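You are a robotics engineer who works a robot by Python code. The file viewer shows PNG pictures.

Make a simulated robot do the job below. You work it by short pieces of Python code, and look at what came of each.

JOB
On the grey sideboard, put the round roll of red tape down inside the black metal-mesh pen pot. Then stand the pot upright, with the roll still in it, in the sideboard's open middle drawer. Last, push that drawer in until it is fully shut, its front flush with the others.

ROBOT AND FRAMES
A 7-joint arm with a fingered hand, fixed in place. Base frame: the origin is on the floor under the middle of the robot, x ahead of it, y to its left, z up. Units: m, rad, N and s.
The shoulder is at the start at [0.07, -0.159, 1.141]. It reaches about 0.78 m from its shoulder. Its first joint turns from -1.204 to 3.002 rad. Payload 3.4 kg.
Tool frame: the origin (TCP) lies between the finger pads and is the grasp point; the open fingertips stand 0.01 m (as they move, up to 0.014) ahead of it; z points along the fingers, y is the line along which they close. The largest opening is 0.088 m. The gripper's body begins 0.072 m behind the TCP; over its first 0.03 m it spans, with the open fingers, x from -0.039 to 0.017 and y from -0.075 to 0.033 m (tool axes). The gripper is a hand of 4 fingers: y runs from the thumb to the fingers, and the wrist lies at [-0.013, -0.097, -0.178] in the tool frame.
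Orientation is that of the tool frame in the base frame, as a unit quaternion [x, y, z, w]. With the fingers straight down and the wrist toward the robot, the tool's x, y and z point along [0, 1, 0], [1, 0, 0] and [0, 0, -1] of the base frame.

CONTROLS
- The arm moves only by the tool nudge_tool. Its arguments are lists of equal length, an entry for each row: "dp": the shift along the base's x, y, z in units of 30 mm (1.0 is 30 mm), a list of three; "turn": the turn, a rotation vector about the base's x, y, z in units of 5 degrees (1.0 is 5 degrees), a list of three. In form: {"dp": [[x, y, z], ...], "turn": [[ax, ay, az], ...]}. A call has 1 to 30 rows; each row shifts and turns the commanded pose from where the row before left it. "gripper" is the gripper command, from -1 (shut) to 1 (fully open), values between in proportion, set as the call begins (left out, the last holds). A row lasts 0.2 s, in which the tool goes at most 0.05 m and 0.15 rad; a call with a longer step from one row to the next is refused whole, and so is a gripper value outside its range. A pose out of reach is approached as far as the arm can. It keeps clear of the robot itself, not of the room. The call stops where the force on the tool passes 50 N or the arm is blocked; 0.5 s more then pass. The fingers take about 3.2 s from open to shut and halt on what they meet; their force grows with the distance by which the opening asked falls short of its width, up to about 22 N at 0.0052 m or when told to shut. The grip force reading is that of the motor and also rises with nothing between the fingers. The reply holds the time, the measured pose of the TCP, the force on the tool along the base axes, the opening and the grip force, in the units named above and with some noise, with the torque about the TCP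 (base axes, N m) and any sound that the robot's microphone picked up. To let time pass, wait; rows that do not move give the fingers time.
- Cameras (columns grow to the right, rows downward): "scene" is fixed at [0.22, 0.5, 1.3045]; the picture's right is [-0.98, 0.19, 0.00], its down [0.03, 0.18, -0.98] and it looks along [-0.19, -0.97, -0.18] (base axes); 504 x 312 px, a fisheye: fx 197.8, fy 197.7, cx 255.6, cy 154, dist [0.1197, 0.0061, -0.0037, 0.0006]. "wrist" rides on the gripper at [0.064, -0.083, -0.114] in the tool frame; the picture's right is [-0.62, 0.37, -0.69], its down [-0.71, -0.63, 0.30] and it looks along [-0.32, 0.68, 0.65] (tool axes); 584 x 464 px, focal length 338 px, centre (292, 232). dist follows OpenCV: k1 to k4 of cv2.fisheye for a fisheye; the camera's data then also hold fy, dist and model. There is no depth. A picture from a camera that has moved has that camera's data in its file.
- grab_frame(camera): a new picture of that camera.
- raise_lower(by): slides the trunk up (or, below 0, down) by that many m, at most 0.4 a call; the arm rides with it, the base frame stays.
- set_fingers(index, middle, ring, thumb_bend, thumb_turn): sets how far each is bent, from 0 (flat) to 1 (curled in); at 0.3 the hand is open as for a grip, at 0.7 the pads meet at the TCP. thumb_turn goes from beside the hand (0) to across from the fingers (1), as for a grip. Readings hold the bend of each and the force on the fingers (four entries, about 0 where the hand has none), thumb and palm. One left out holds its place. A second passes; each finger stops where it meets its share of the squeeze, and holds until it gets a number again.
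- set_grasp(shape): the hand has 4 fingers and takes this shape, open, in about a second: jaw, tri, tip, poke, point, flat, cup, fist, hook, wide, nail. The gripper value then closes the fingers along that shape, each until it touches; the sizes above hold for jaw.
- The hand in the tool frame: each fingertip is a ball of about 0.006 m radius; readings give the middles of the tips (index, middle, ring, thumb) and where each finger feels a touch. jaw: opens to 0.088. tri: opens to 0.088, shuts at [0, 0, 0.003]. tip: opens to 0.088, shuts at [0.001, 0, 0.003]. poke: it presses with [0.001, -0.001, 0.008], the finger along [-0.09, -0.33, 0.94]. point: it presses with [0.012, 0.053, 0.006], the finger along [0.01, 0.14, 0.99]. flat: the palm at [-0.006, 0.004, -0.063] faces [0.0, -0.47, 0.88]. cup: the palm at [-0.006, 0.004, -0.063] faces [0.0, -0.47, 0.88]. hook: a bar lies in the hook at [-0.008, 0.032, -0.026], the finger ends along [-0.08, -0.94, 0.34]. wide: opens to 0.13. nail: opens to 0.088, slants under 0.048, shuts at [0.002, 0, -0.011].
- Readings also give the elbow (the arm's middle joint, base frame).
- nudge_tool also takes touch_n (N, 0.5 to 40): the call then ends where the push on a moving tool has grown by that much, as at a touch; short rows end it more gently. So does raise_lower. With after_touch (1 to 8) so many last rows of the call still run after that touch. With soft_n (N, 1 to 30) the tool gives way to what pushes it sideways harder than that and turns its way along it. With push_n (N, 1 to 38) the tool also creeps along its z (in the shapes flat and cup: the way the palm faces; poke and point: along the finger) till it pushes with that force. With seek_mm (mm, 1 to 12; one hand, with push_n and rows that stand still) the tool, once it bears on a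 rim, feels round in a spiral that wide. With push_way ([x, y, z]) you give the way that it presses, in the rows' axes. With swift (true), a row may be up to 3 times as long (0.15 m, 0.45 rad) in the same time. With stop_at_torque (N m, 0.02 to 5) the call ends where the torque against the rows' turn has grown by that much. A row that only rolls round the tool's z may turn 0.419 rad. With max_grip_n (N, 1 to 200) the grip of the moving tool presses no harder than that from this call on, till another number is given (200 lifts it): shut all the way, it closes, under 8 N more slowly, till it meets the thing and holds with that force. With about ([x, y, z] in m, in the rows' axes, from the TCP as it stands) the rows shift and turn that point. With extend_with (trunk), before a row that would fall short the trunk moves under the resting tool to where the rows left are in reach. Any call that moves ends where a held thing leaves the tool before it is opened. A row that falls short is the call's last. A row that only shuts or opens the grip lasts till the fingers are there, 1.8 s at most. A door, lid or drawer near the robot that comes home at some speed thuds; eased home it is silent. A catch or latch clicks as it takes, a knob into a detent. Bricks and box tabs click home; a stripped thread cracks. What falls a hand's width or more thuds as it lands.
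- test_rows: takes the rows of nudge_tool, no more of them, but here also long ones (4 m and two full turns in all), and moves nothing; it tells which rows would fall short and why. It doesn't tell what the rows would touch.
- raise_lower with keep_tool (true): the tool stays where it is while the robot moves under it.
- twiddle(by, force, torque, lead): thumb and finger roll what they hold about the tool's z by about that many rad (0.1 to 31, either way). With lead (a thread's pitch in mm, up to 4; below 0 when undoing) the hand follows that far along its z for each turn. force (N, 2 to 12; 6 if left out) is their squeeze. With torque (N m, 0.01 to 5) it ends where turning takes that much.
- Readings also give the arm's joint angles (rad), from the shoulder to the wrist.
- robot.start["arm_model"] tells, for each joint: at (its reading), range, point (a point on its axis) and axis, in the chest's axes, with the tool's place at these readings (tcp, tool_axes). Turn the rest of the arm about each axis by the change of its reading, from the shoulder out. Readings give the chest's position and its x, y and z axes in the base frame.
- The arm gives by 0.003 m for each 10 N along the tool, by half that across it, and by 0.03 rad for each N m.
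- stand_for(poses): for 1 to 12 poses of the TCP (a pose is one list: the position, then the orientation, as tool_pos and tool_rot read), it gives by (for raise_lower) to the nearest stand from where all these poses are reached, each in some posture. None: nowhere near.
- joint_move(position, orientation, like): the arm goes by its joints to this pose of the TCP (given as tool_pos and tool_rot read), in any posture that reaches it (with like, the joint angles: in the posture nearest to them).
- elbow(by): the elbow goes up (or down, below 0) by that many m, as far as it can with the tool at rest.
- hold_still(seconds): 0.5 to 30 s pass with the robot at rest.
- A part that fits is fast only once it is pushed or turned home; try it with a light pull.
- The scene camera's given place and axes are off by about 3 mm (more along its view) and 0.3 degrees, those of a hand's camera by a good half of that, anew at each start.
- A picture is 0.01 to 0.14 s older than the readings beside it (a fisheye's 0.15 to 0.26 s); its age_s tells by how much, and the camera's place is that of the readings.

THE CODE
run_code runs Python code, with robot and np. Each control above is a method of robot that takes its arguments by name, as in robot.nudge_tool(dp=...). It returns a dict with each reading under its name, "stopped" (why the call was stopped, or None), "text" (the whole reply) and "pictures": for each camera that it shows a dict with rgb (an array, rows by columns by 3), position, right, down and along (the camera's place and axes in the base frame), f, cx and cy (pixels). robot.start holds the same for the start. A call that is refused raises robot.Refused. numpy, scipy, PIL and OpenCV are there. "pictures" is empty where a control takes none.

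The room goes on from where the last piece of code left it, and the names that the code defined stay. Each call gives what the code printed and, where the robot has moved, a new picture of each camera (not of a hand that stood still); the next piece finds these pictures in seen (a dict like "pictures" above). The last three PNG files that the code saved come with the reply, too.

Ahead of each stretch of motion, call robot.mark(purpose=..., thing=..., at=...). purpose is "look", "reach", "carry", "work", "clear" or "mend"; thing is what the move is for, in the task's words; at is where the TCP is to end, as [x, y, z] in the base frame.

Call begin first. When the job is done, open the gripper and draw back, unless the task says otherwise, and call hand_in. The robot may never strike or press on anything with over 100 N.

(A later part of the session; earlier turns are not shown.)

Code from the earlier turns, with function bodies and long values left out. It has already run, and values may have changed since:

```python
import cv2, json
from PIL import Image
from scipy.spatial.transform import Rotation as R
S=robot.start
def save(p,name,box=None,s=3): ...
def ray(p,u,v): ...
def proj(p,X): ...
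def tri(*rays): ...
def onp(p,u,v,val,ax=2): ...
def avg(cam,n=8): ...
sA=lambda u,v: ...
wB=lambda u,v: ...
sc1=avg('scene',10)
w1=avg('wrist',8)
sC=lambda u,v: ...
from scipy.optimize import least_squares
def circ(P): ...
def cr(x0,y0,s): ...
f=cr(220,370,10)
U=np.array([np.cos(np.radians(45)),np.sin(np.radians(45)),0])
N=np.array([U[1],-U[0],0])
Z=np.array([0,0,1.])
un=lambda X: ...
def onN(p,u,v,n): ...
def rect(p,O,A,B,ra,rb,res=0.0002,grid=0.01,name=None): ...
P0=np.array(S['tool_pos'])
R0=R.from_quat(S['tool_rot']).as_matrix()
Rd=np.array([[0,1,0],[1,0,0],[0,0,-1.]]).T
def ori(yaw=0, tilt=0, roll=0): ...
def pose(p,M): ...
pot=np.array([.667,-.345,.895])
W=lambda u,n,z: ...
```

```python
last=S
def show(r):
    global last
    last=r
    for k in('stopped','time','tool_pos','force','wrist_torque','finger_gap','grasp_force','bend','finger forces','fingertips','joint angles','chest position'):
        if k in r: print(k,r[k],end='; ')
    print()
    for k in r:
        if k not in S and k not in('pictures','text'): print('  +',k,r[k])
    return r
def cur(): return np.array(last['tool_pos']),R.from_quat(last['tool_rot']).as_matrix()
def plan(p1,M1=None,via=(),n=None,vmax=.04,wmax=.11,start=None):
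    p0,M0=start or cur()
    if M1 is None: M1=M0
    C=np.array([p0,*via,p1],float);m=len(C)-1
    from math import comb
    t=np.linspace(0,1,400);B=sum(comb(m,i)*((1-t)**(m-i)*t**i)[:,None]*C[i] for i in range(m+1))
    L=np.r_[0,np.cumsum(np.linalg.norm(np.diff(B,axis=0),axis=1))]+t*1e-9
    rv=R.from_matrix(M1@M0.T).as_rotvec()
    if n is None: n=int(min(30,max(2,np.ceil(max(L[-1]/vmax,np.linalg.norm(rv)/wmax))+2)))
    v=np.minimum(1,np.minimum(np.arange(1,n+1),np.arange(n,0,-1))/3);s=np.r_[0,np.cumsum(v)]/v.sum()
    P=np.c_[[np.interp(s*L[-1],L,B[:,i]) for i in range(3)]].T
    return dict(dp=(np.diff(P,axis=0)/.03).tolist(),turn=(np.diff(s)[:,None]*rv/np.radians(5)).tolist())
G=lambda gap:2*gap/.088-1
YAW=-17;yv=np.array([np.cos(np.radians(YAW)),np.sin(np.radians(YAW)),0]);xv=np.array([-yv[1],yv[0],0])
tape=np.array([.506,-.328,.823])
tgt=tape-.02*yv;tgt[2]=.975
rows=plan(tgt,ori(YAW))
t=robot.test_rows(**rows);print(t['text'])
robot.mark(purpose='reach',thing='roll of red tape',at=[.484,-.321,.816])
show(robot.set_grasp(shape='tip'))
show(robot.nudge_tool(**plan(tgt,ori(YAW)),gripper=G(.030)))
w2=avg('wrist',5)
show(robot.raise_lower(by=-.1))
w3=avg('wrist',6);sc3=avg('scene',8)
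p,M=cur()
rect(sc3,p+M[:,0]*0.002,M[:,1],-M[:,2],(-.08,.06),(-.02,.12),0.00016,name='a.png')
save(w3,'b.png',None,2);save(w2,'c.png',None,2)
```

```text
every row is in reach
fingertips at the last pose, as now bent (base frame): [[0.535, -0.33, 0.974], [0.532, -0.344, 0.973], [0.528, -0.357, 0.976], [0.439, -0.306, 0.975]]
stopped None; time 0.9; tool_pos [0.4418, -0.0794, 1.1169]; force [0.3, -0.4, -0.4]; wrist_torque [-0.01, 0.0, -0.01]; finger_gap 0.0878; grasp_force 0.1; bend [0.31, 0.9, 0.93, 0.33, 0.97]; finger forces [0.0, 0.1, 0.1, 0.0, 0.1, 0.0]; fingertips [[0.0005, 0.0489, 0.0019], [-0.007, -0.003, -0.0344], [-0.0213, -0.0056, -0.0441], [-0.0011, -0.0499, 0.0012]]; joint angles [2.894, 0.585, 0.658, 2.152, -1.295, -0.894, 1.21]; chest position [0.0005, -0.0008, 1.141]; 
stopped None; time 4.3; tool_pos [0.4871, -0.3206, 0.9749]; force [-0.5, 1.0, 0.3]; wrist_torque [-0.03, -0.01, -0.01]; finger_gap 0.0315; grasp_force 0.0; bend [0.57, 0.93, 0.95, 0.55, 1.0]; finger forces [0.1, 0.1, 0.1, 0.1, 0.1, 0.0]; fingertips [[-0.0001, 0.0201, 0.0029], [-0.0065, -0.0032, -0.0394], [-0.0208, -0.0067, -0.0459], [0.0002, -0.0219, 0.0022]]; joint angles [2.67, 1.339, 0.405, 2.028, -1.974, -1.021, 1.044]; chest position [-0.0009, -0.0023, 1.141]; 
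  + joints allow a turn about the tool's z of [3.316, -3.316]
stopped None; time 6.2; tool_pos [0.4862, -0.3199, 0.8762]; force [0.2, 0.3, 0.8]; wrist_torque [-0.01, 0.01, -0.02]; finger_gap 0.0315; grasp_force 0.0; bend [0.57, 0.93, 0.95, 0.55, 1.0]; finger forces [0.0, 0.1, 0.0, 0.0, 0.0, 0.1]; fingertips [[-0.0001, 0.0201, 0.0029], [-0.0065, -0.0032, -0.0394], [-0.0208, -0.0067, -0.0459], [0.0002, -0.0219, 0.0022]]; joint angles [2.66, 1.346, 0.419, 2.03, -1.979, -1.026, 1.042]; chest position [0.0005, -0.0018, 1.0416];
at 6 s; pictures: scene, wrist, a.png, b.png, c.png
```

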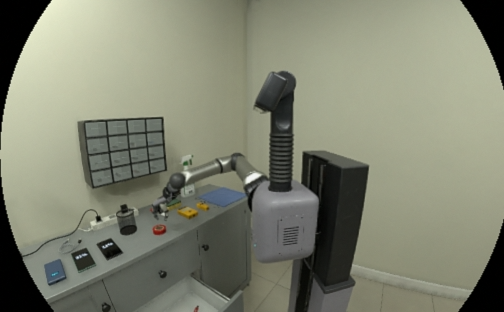

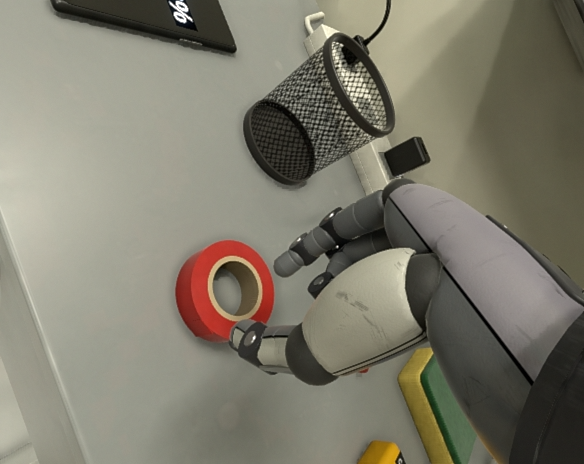

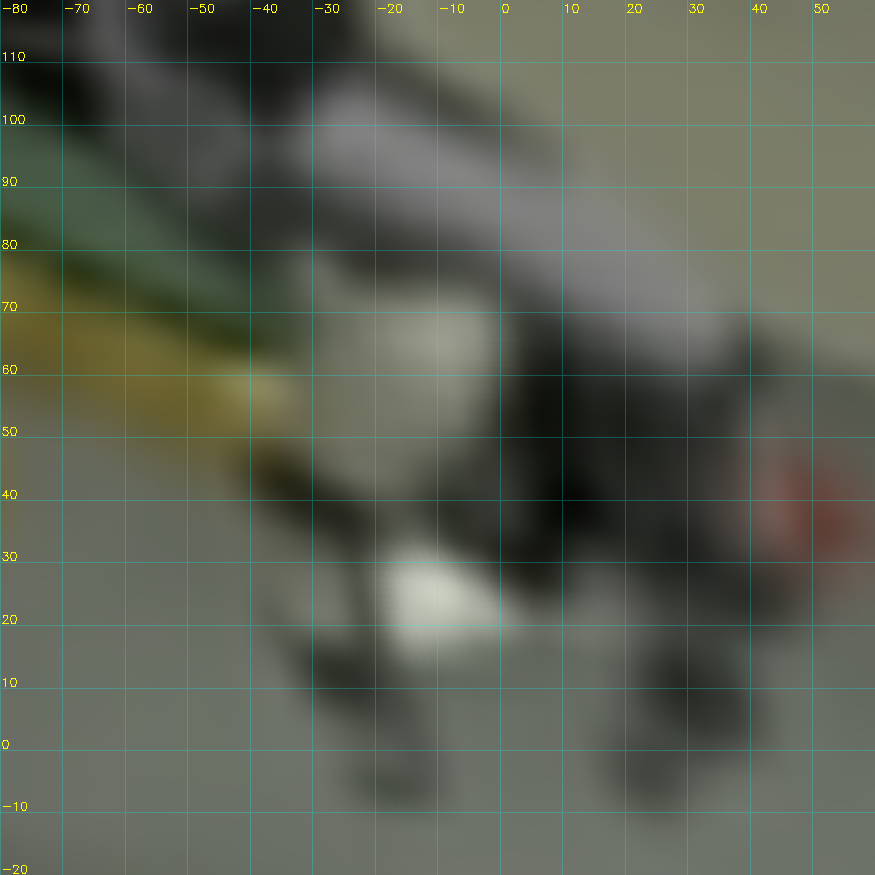

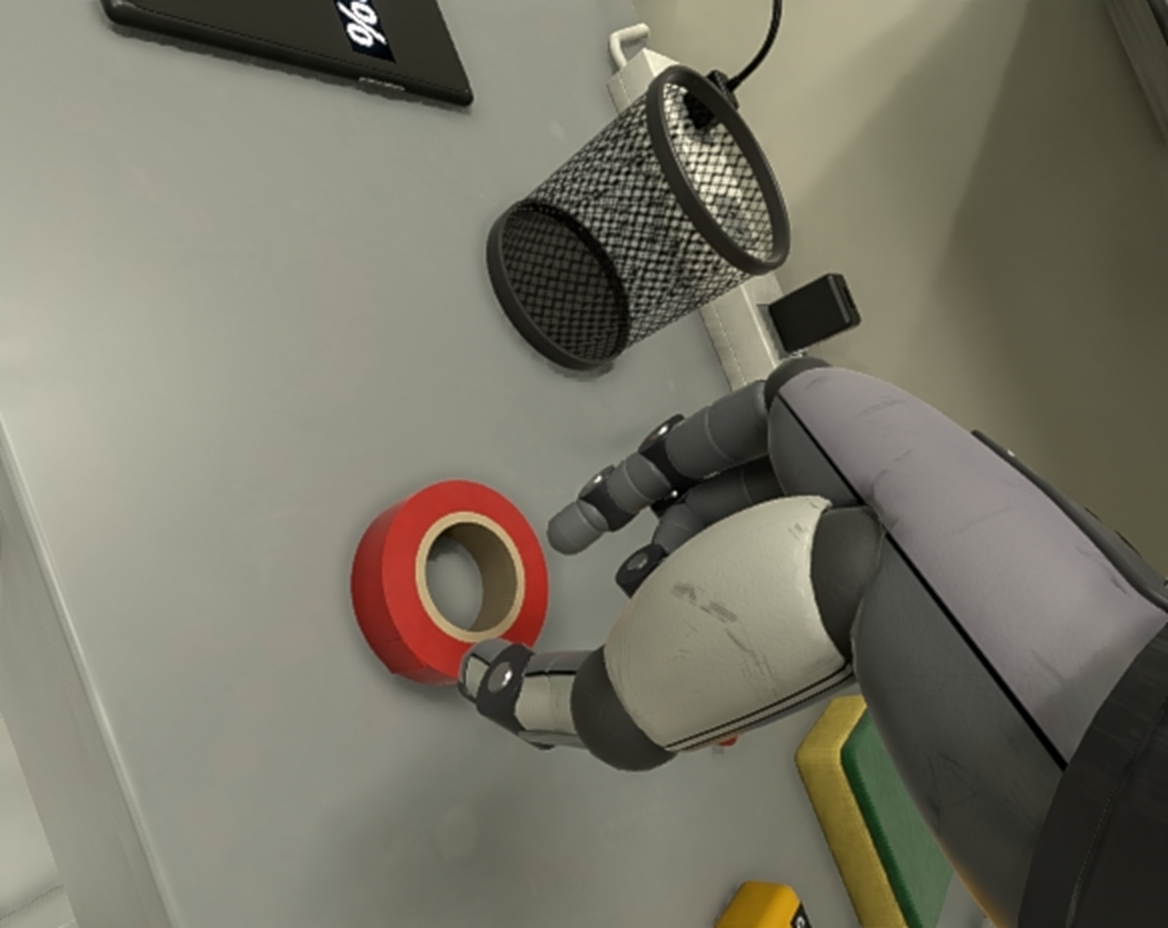

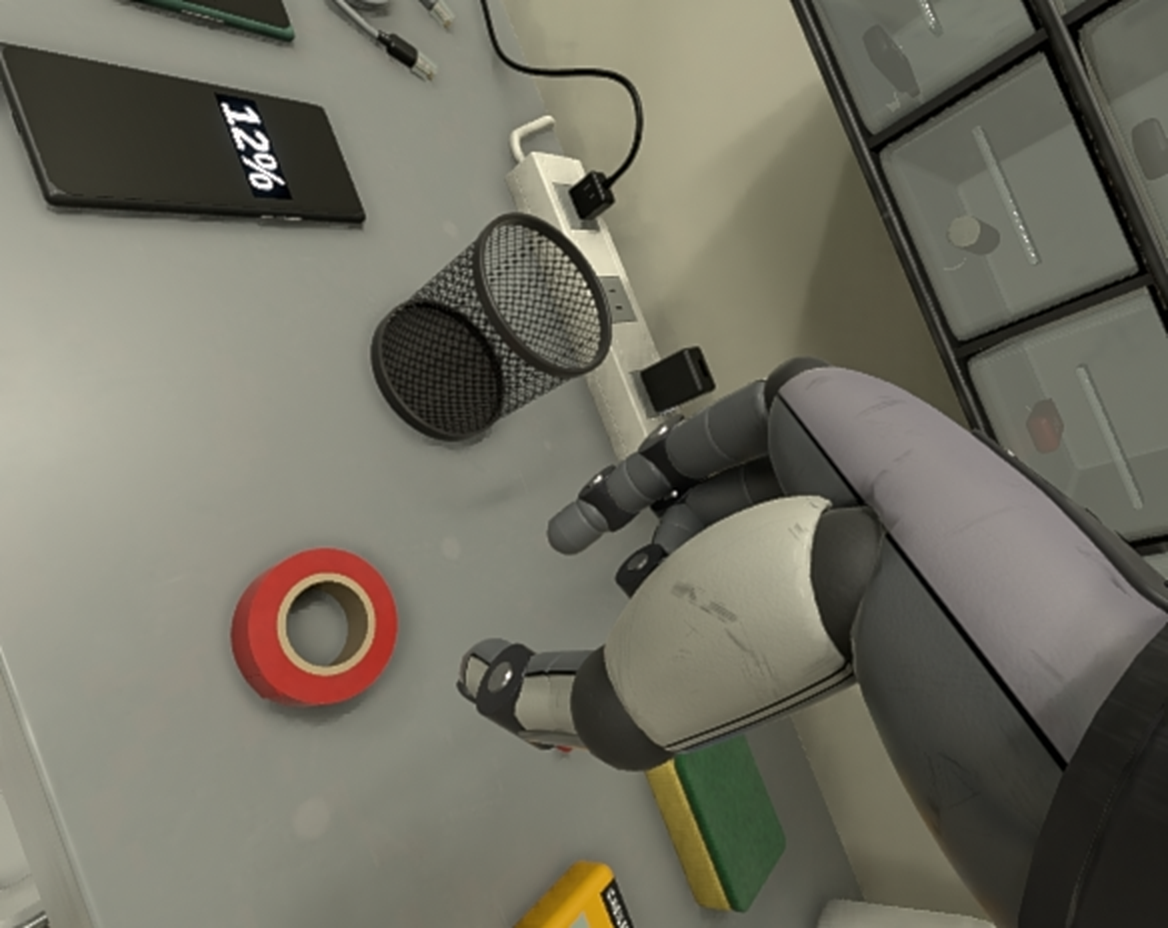

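```python
def fitc(obs,x0):
    def res(x):
        out=[]
        for p,pts in obs:
            a=np.linspace(0,2*np.pi,2000);C=proj(p,np.c_[x[0]+x[3]*np.cos(a),x[1]+x[3]*np.sin(a),np.full_like(a,x[2])])
            c=proj(p,x[:3])[0]
            for q in pts:
                d=np.linalg.norm(C-q,axis=1);i=d.argmin();t=C[(i+1)%1999]-C[i-1];t/=np.linalg.norm(t)
                dd=np.array(q)-C[i];out.append(t[0]*dd[1]-t[1]*dd[0])
        return out
    s=least_squares(res,x0,diff_step=1e-4);return s.x,np.std(s.fun)
def ring_pts(p,c,r0,r1,fn,n=36,sign=1):
    from scipy.ndimage import map_coordinates
    I=fn(p['rgb'].astype(float));out=[]
    for a in np.linspace(0,2*np.pi,n,endpoint=False):
        r=np.linspace(r0,r1,80);uv=proj(p,np.c_[c[0]+r*np.cos(a),c[1]+r*np.sin(a),np.full(80,c[2])])
        v=map_coordinates(I,[uv[:,1],uv[:,0]],order=3,mode='nearest');g=sign*np.gradient(v);out.append((uv[g.argmax()],g.max()))
    m=np.median([o[1] for o in out]);return [o[0] for o in out if o[1]>.6*m]
c0,_=tri(ray(w3,*wB(470,578)),ray(w2,*wB(326,624)));print(c0,_)
red=lambda a:a[...,0]-a[...,1]
obs=[(p,ring_pts(p,c0,.014,.024,red)) for p in(w2,w3)]
print('core outer',fitc(obs,[*c0,.019]))
obs.append((w1,[f(*q) for q in[(520,310),(580,375),(601,470),(575,575),(480,642),(400,590),(372,490)]]))
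tp,_=fitc(obs,[*c0,.019]);print(tp,_)
rect(w3,[*tp[:3]],yv,xv,(-.05,.05),(-.05,.05),.00012,name='a.png')
o3=[wB(*q) for q in[(682,69),(720,88),(755,135),(778,190),(787,235),(772,264),(735,245),(695,195),(668,140),(661,95)]]
o2=[wB(*q) for q in[(520,215),(560,234),(593,272),(608,320),(600,358),(568,373),(525,352),(493,308),(480,260),(492,225)]]
pt_,_=fitc([(w3,o3),(w2,o2)],[.667,-.345,.895,.04]);print('pot rim',pt_,_)
a=rect(w3,[*pt_[:3]],yv,xv,(-.055,.055),(-.055,.055),.00015);b=rect(w2,[*pt_[:3]],yv,xv,(-.055,.055),(-.055,.055),.00015)
Image.fromarray(np.hstack([a,b])).save('b.png')
p,M=cur()
rect(w3,p,M[:,1],-M[:,2],(-.06,.06),(-.02,.10),0.00014,name='c.png');
```

```text
[ 0.5047 -0.3307  0.8229] [0.0007, 0.0007]
core outer (array([ 0.5053, -0.3309,  0.824 ,  0.0198]), np.float64(0.5527741609695993))
[ 0.5057 -0.3312  0.8233  0.0199] 0.6378974685837997
pot rim [ 0.6553 -0.341   0.9003  0.0386] 0.8466529178913498
at 6 s; pictures: a.png, b.png, c.png
```

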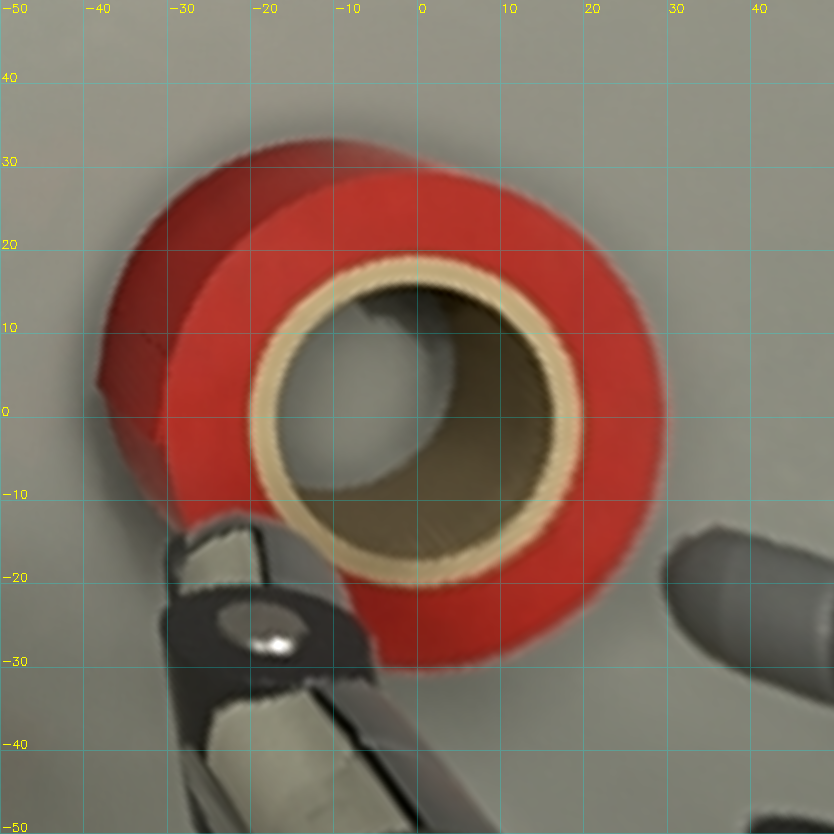

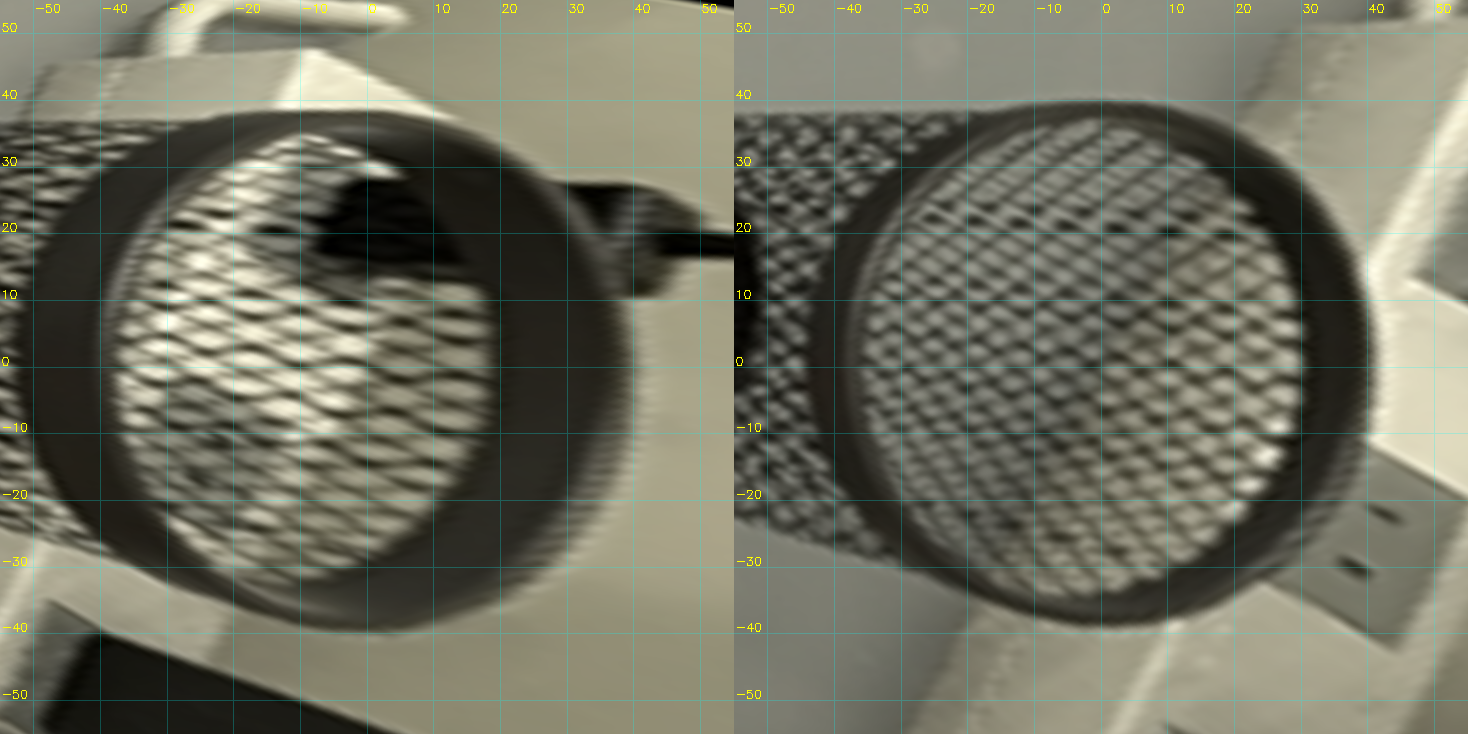

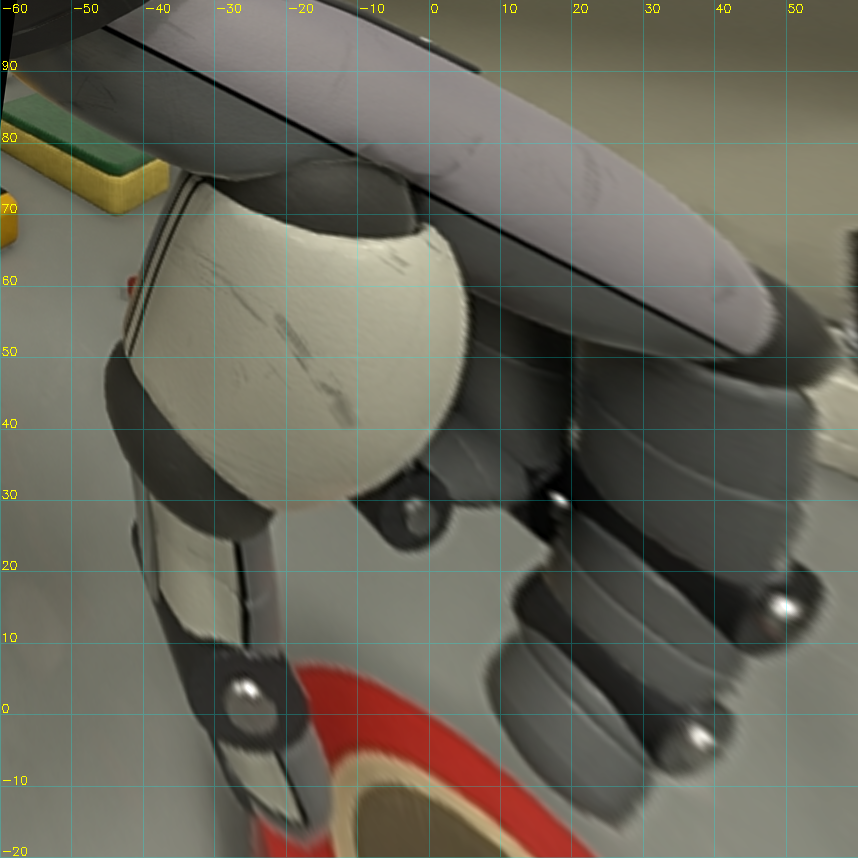

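```python
tape=np.array([.5054,-.3314,.8233]);pot=np.array([.656,-.341,.900])
gp=tape+.0238*yv;gp[2]=.818
robot.mark(purpose='reach',thing='roll of red tape',at=gp.tolist())
show(robot.nudge_tool(**plan(gp,ori(YAW,10),via=[gp+[0,0,.045],gp+[0,0,.035]],n=12),gripper=G(.025),touch_n=4))
w4=avg('wrist',4);save(w4,'a.png',(180,180,400,400),5)
```

```text
stopped None; time 10.3; tool_pos [0.5296, -0.3402, 0.8172]; force [0.1, -0.3, -0.6]; wrist_torque [0.02, 0.01, -0.02]; finger_gap 0.0231; grasp_force 0.1; bend [0.58, 0.93, 0.95, 0.6, 1.0]; finger forces [0.0, 0.1, 0.1, 0.0, 0.0, 0.0]; fingertips [[0.0002, 0.0186, 0.0028], [-0.0068, -0.0033, -0.0405], [-0.0209, -0.006, -0.0468], [0.0, -0.0195, 0.0034]]; joint angles [2.297, 1.049, 0.489, 1.648, -1.628, -0.794, 0.86]; chest position [0.001, -0.0018, 1.0417]; 
  + joints allow a turn about the tool's z of [2.094, -1.745]
at 10 s; pictures: scene, wrist, a.png
```

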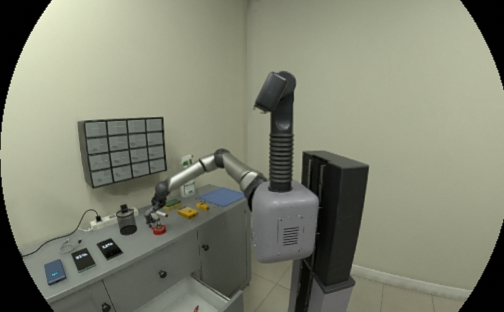

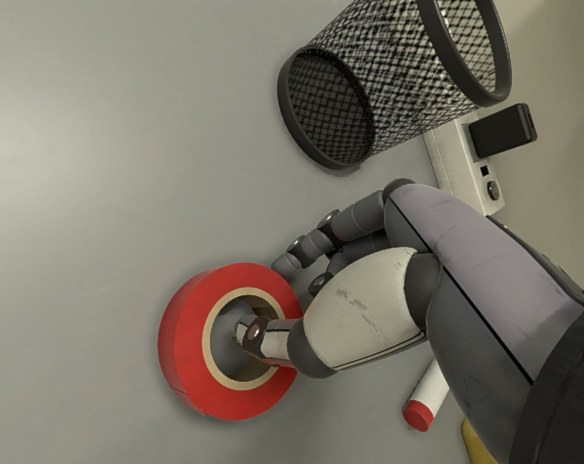

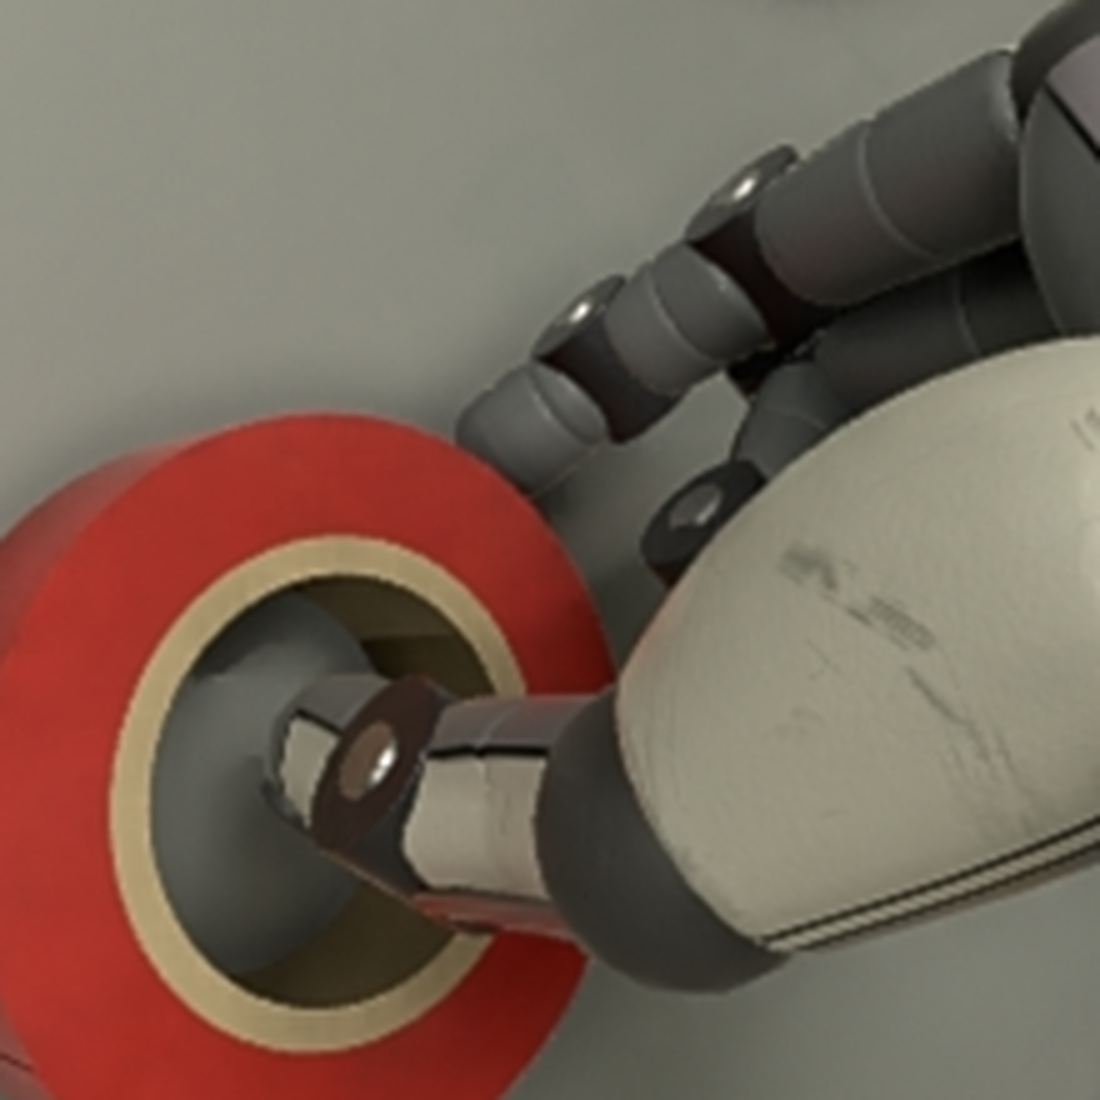

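```python
z3=[[0,0,0]]
show(robot.nudge_tool(dp=z3,turn=z3,gripper=-1,max_grip_n=9))
w5=avg('wrist',4);save(w5,'a.png',(140,180,400,440),4)
ap=pot+.019*yv+[0,0,.06]
print(robot.test_rows(**plan(ap,ori(YAW,-27),via=[gp+[0,0,.16]]))['text'])
rect(w4,[pot[0],pot[1],.8045],yv,xv,(-.055,.055),(-.055,.055),.00015,name='b.png');
```

```text
stopped None; time 11.9; tool_pos [0.5295, -0.3403, 0.8168]; force [0.5, 0.4, -0.1]; wrist_torque [-0.02, 0.0, 0.03]; finger_gap 0.0107; grasp_force 9.2; bend [0.66, 0.98, 0.99, 0.66, 1.0]; finger forces [7.9, 0.0, 0.0, 0.0, 7.8, 0.0]; fingertips [[0.0014, 0.0098, 0.0032], [-0.0068, -0.0033, -0.0453], [-0.0208, -0.0062, -0.0513], [-0.0002, -0.0114, 0.0017]]; joint angles [2.297, 1.049, 0.489, 1.648, -1.628, -0.792, 0.86]; chest position [0.0009, -0.0019, 1.0417]; 
  + mean force [0.12, -0.06, -0.23]
  + touch [[0.001, 0.0074, 0.0029], None, None, [0.0001, -0.0063, 0.002]]
  + joints allow a turn about the tool's z of [2.094, -1.745]
every row is in reach
fingertips at the last pose, as now bent (base frame): [[0.683, -0.348, 0.961], [0.648, -0.346, 0.999], [0.639, -0.358, 1.002], [0.664, -0.343, 0.953]]
at 12 s; pictures: scene, wrist, a.png, b.png
```

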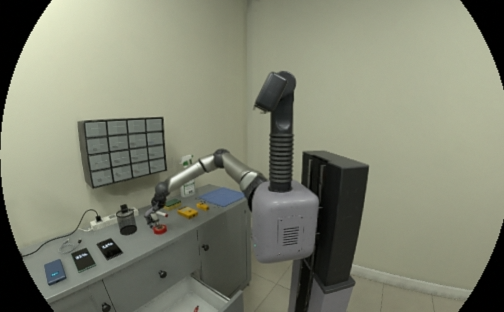

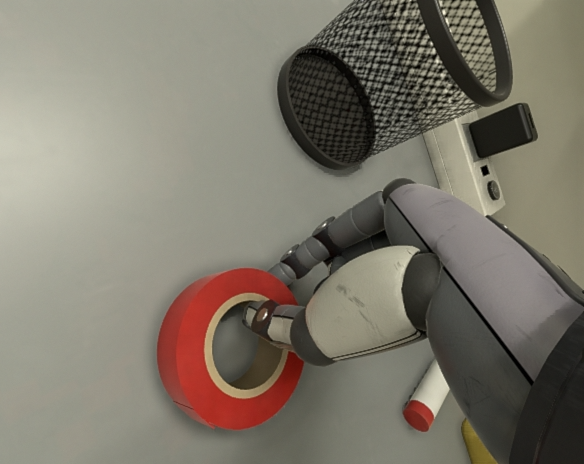

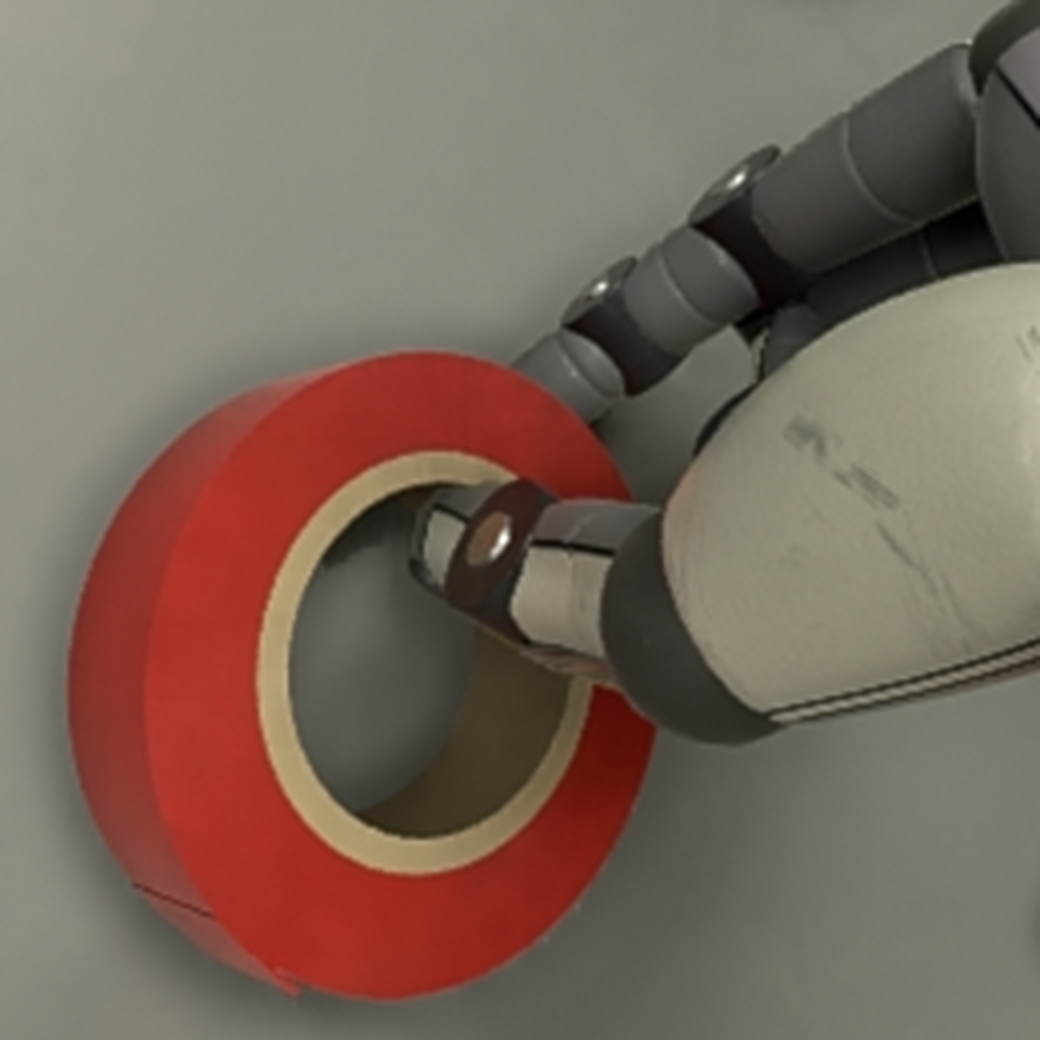

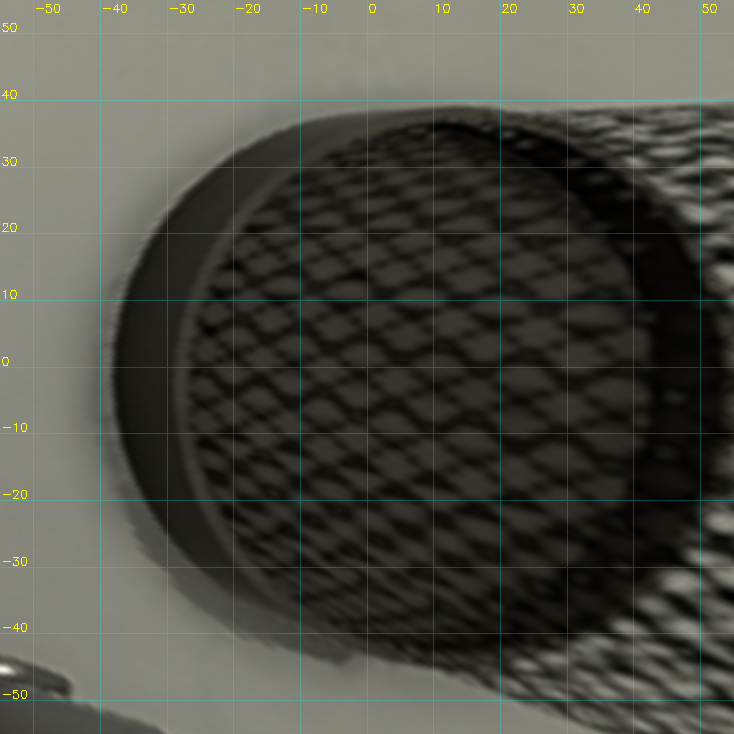

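```python
ap=pot+.017*yv+[0,0,.058]
robot.mark(purpose='carry',thing='roll of red tape into the pen pot',at=(pot+.016*yv+[0,0,-.016]).tolist())
show(robot.nudge_tool(**plan(ap,ori(YAW,-27),via=[gp+[0,0,.18]],n=14)))
w6=avg('wrist',5);sc6=avg('scene',8);save(w6,'a.png',None,2)
rect(sc6,pot,yv,Z,(-.12,.08),(-.11,.14),0.00025,name='b.png')
p,M=cur()
rect(w6,pot,yv,xv,(-.06,.06),(-.06,.06),.00015,name='c.png');
```

```text
stopped None; time 15.7; tool_pos [0.6711, -0.3444, 0.9564]; force [-0.5, 0.1, 0.2]; wrist_torque [0.03, -0.01, 0.01]; finger_gap 0.0107; grasp_force 8.8; bend [0.66, 1.0, 1.0, 0.66, 1.0]; finger forces [7.7, 0.0, 0.0, 0.0, 8.0, 0.0]; fingertips [[0.0014, 0.0098, 0.0032], [-0.0077, -0.002, -0.0489], [-0.0215, -0.0041, -0.0553], [0.0, -0.0094, 0.0016]]; joint angles [2.26, 0.901, 0.641, 1.473, -2.29, -0.59, 1.395]; chest position [0.0021, -0.0012, 1.0423]; 
  + touch [[0.0005, 0.0075, 0.0034], None, None, [0.0003, -0.0059, 0.0017]]
  + joints allow a turn about the tool's z of [1.745, -0.349]
at 16 s; pictures: scene, wrist, a.png, b.png, c.png
```

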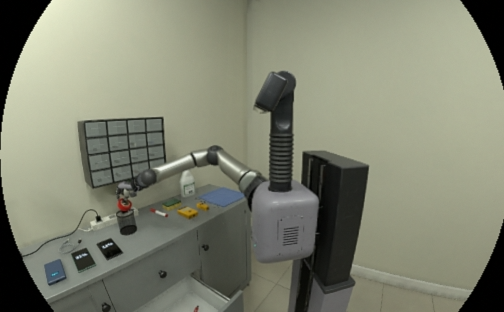

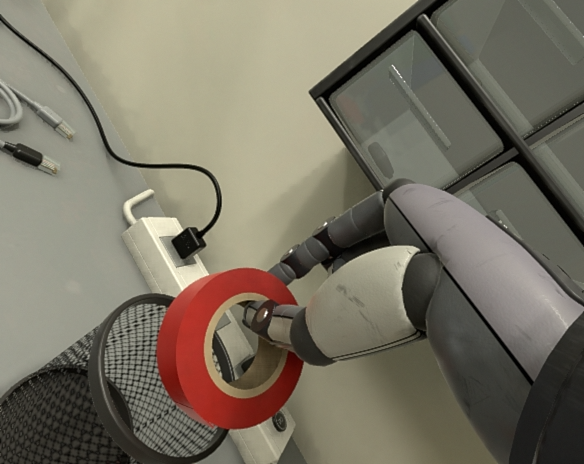

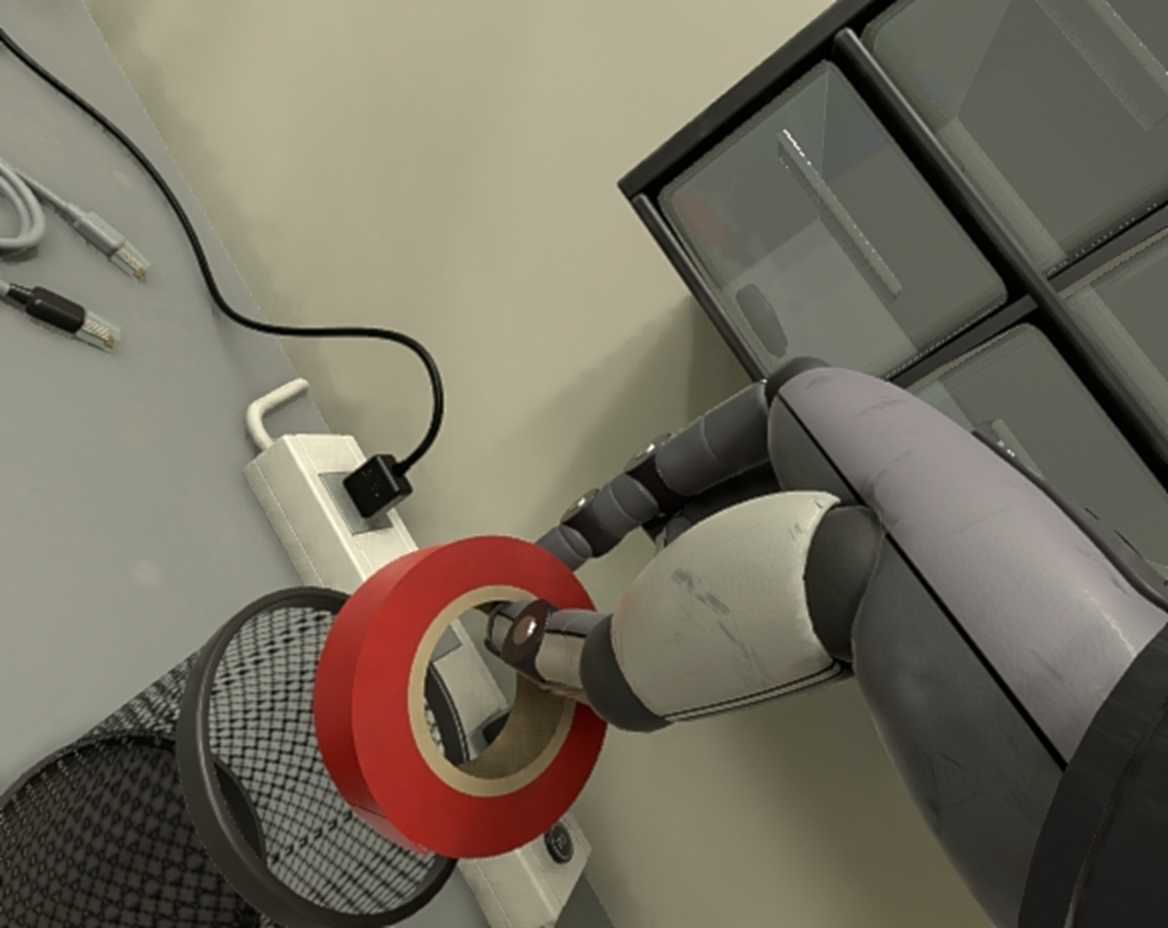

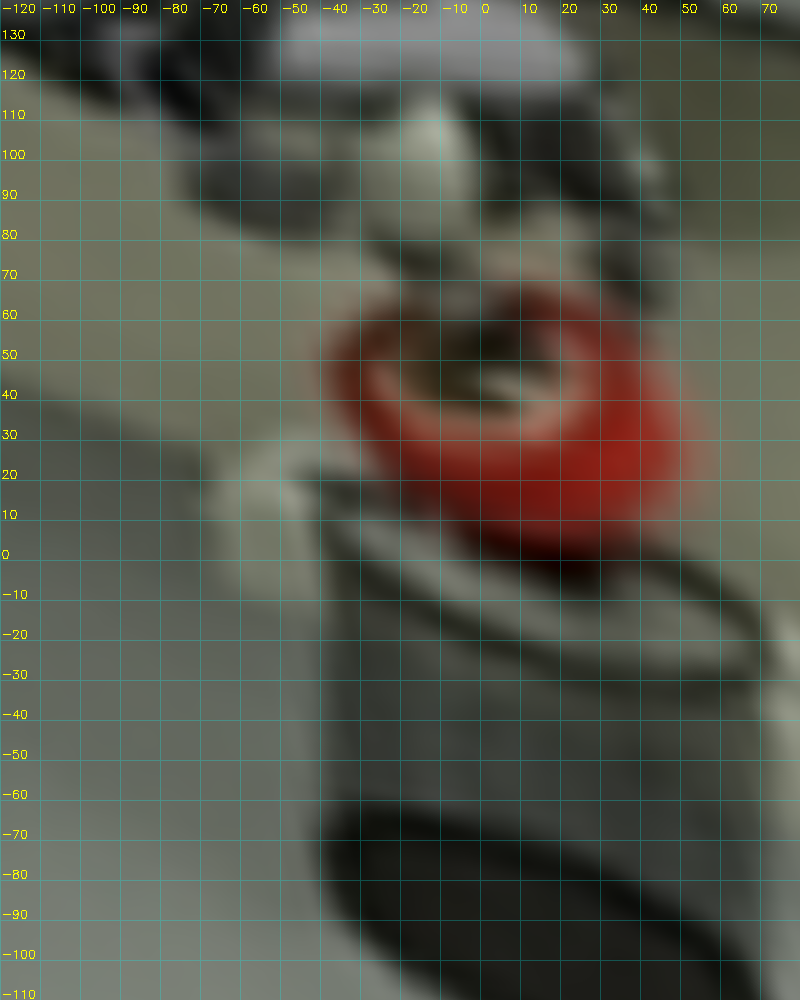

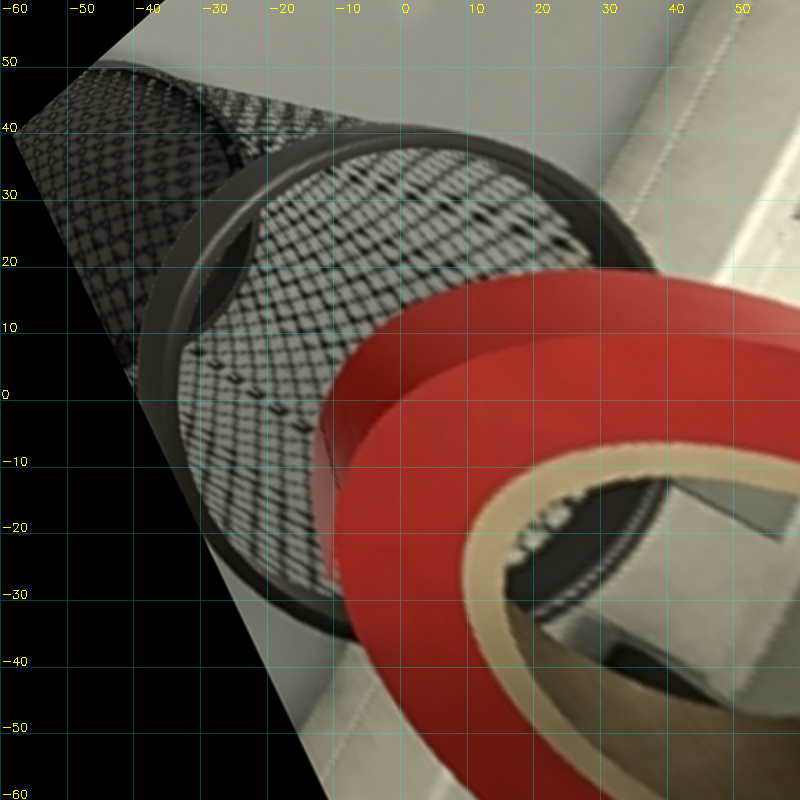

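```python
o6=[proj(w6,pot+a*yv/1000+b*xv/1000)[0] for a,b in[(4,39.5),(20,36),(32,27),(-12,36),(-26,25),(-34.5,3),(-30,-17),(-18,-30),(24,-31),(35,-21),(40,-13)]]
print(fitc([(w3,o3),(w2,o2),(w6,o6)],[*pot,.04]),fitc([(w6,o6),(w2,o2)],[*pot,.04]))
p,M=cur()
core=[wB(*q) for q in[(497,586),(455,601),(422,643),(408,700),(418,756),(450,789),(490,797),(530,782),(562,742),(574,705)]]
outer=[wB(*q) for q in[(492,535),(440,547),(385,602),(353,690),(360,770),(400,835),(470,858),(540,836),(590,775),(605,730),(570,570)]]
def res(x):
    Rm=R.from_rotvec([x[3],x[4],0]).as_matrix();c=p+M@x[:3];nrm=M@Rm[:,2];out=[]
    for pts,r in((core,.0198),(outer,.030)):
        for q in pts:
            o,d=ray(w6,*q);X=o+d*((c-o)@nrm)/(d@nrm);out.append(np.linalg.norm(X-c)-r)
    return np.array(out)*1000
s=least_squares(res,[0,-.023,-.002,-.17,0]);print(s.x,np.std(s.fun))
Rm=M@R.from_rotvec([s.x[3],s.x[4],0]).as_matrix();c=p+M@s.x[:3]
a=np.linspace(0,2*np.pi,72);ringp=c+.03*(np.outer(np.cos(a),Rm[:,0])+np.outer(np.sin(a),Rm[:,1]));ringp=np.r_[ringp,ringp+.019*Rm[:,2]]
loc=lambda X:np.c_[(np.atleast_2d(X)-p)@yv,(np.atleast_2d(X)-p)@xv,(np.atleast_2d(X)-p)[:,2]]
L=loc(ringp);print('tape rel TCP',L.min(0),L.max(0));print('pot rel TCP',loc(pot),loc(pot+.004*yv+.0015*xv))
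print('index tip',loc(p+M@[.0014,.0098,.0032]),'PIP',loc(p+M@[.006,.027,-.031]),'thumb MCP',loc(p+M@[.003,-.03,-.042]))
print('cam',loc(w6['position']),M.T@(w6['position']-p))
```

```text
(array([ 0.662 , -0.3434,  0.8972,  0.0393]), np.float64(1.2668519055781557)) (array([ 0.6649, -0.3459,  0.8935,  0.0402]), np.float64(0.8498647674215649))
[-0.0004 -0.0279 -0.0031 -0.141   0.0431] 0.18335815380490733
tape rel TCP [-0.0508 -0.0304 -0.0427] [0.0092 0.0303 0.0073]
pot rel TCP [[-0.0154 -0.0012 -0.0564]] [[-0.0114  0.0003 -0.0564]]
index tip [[0.0102 0.0014 0.0016]] PIP [[0.01   0.0062 0.0398]] thumb MCP [[-0.0458  0.0031  0.0238]]
cam [[-0.1283  0.0642  0.0633]] [ 0.064  -0.0854 -0.1149]
at 16 s; pictures: none, as the robot has not moved
```

```python
def over(p,c,zr,zb,box,s,ro=.04):
    im=np.array(Image.fromarray(p['rgb']).crop(box).resize(((box[2]-box[0])*s,(box[3]-box[1])*s),Image.BICUBIC))
    im=(255*(im/255.)**.7).astype(np.uint8)
    a=np.linspace(0,2*np.pi,90)
    for z,col in((zr,(255,0,0)),(zb,(0,255,0))):
        uv=proj(p,np.c_[c[0]+ro*np.cos(a),c[1]+ro*np.sin(a),np.full_like(a,z)])
        for u,v in uv: cv2.circle(im,(int((u-box[0]+.5)*s),int((v-box[1]+.5)*s)),1,col,-1)
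    return im
from scipy.ndimage import map_coordinates
def edge(p,c,z,angs,r0=.034,r1=.048):
    I=p['rgb'].astype(float).mean(2);out=[]
    for a in np.radians(angs):
        r=np.linspace(r0,r1,100);uv=proj(p,np.c_[c[0]+r*np.cos(a),c[1]+r*np.sin(a),np.full(100,z)])
        if uv.min()<1 or uv[:,0].max()>582 or uv[:,1].max()>462: continue
        v=map_coordinates(I,[uv[:,1],uv[:,0]],order=3);g=np.gradient(v);out.append(uv[g.argmax()])
    return out
cc=np.array([.660,-.342]);E={}
for nm,pp in(('w2',w2),('w3',w3),('w4',w4),('w6',w6)):
    d=cc-pp['position'][:2];a0=np.degrees(np.arctan2(d[1],d[0]))
    topa={'w2':np.arange(-90,91,12),'w3':np.r_[np.arange(-90,10,12),80,90],'w4':np.arange(-90,30,12),'w6':np.r_[np.arange(60,100,8),-85,-92,-98]}[nm]
    E[nm]=(pp,edge(pp,cc,.897,a0+topa,.033,.052),edge(pp,cc,.8045,a0+180+np.arange(-85,30,12)) if nm!='w6' else [])
    for z in(.894,.897,.9): print(nm,'top',z,circ([onp(pp,*q,z) for q in E[nm][1]]))
    if E[nm][2]:
        for z in(.803,.8045):print(nm,'bot',z,circ([onp(pp,*q,z) for q in E[nm][2]]))
Image.fromarray(over(w6,cc,.897,.8045,(0,270,260,464),4)).save('a.png')
Image.fromarray(np.hstack([over(w2,cc,.897,.8045,(160,85,340,245),4),over(w3,cc,.897,.8045,(230,28,410,188),4)])).save('b.png')
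Image.fromarray(over(w4,cc,.897,.8045,(265,0,525,185),4)).save('c.png')
camT=R0.T@(w1['position']-P0);camR=R0.T@np.c_[w1['right'],w1['down'],w1['along']]
def tcp_from(pp):
    Mx=np.c_[pp['right'],pp['down'],pp['along']]@camR.T;return pp['position']-Mx@camT,R.from_matrix(Mx).as_matrix()
print(camT,tcp_from(w6)[0],p)
```

```text
w2 top 0.894 (array([ 0.6647, -0.3445]), np.float64(0.0408), 0.00084)
w2 top 0.897 (array([ 0.6609, -0.3428]), np.float64(0.0402), 0.00082)
w2 top 0.9 (array([ 0.6572, -0.3411]), np.float64(0.0395), 0.00081)
w2 bot 0.803 (array([ 0.6607, -0.3425]), np.float64(0.0403), 9e-05)
w2 bot 0.8045 (array([ 0.6595, -0.342 ]), np.float64(0.0401), 9e-05)
w3 top 0.894 (array([ 0.6724, -0.3496]), np.float64(0.0419), 0.00033)
w3 top 0.897 (array([ 0.6646, -0.346 ]), np.float64(0.0406), 0.00032)
w3 top 0.9 (array([ 0.6568, -0.3424]), np.float64(0.0393), 0.00031)
w3 bot 0.803 (array([ 0.6604, -0.344 ]), np.float64(0.0401), 0.00015)
w3 bot 0.8045 (array([ 0.6585, -0.3431]), np.float64(0.0398), 0.00015)
w4 top 0.894 (array([ 0.6727, -0.3509]), np.float64(0.0424), 0.00121)
w4 top 0.897 (array([ 0.6615, -0.3454]), np.float64(0.0399), 0.00114)
w4 top 0.9 (array([ 0.6503, -0.3399]), np.float64(0.0373), 0.00107)
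w4 bot 0.803 (array([ 0.6593, -0.3441]), np.float64(0.0407), 0.00019)
w4 bot 0.8045 (array([ 0.6575, -0.3432]), np.float64(0.0402), 0.00018)
w6 top 0.894 (array([ 0.6649, -0.3456]), np.float64(0.0408), 4e-05)
w6 top 0.897 (array([ 0.6625, -0.3432]), np.float64(0.0398), 4e-05)
w6 top 0.9 (array([ 0.6602, -0.3408]), np.float64(0.0389), 4e-05)
[ 0.0654 -0.0843 -0.1147] [ 0.6696 -0.3455  0.956 ] [ 0.6711 -0.3444  0.9564]
at 16 s; pictures: a.png, b.png, c.png
```

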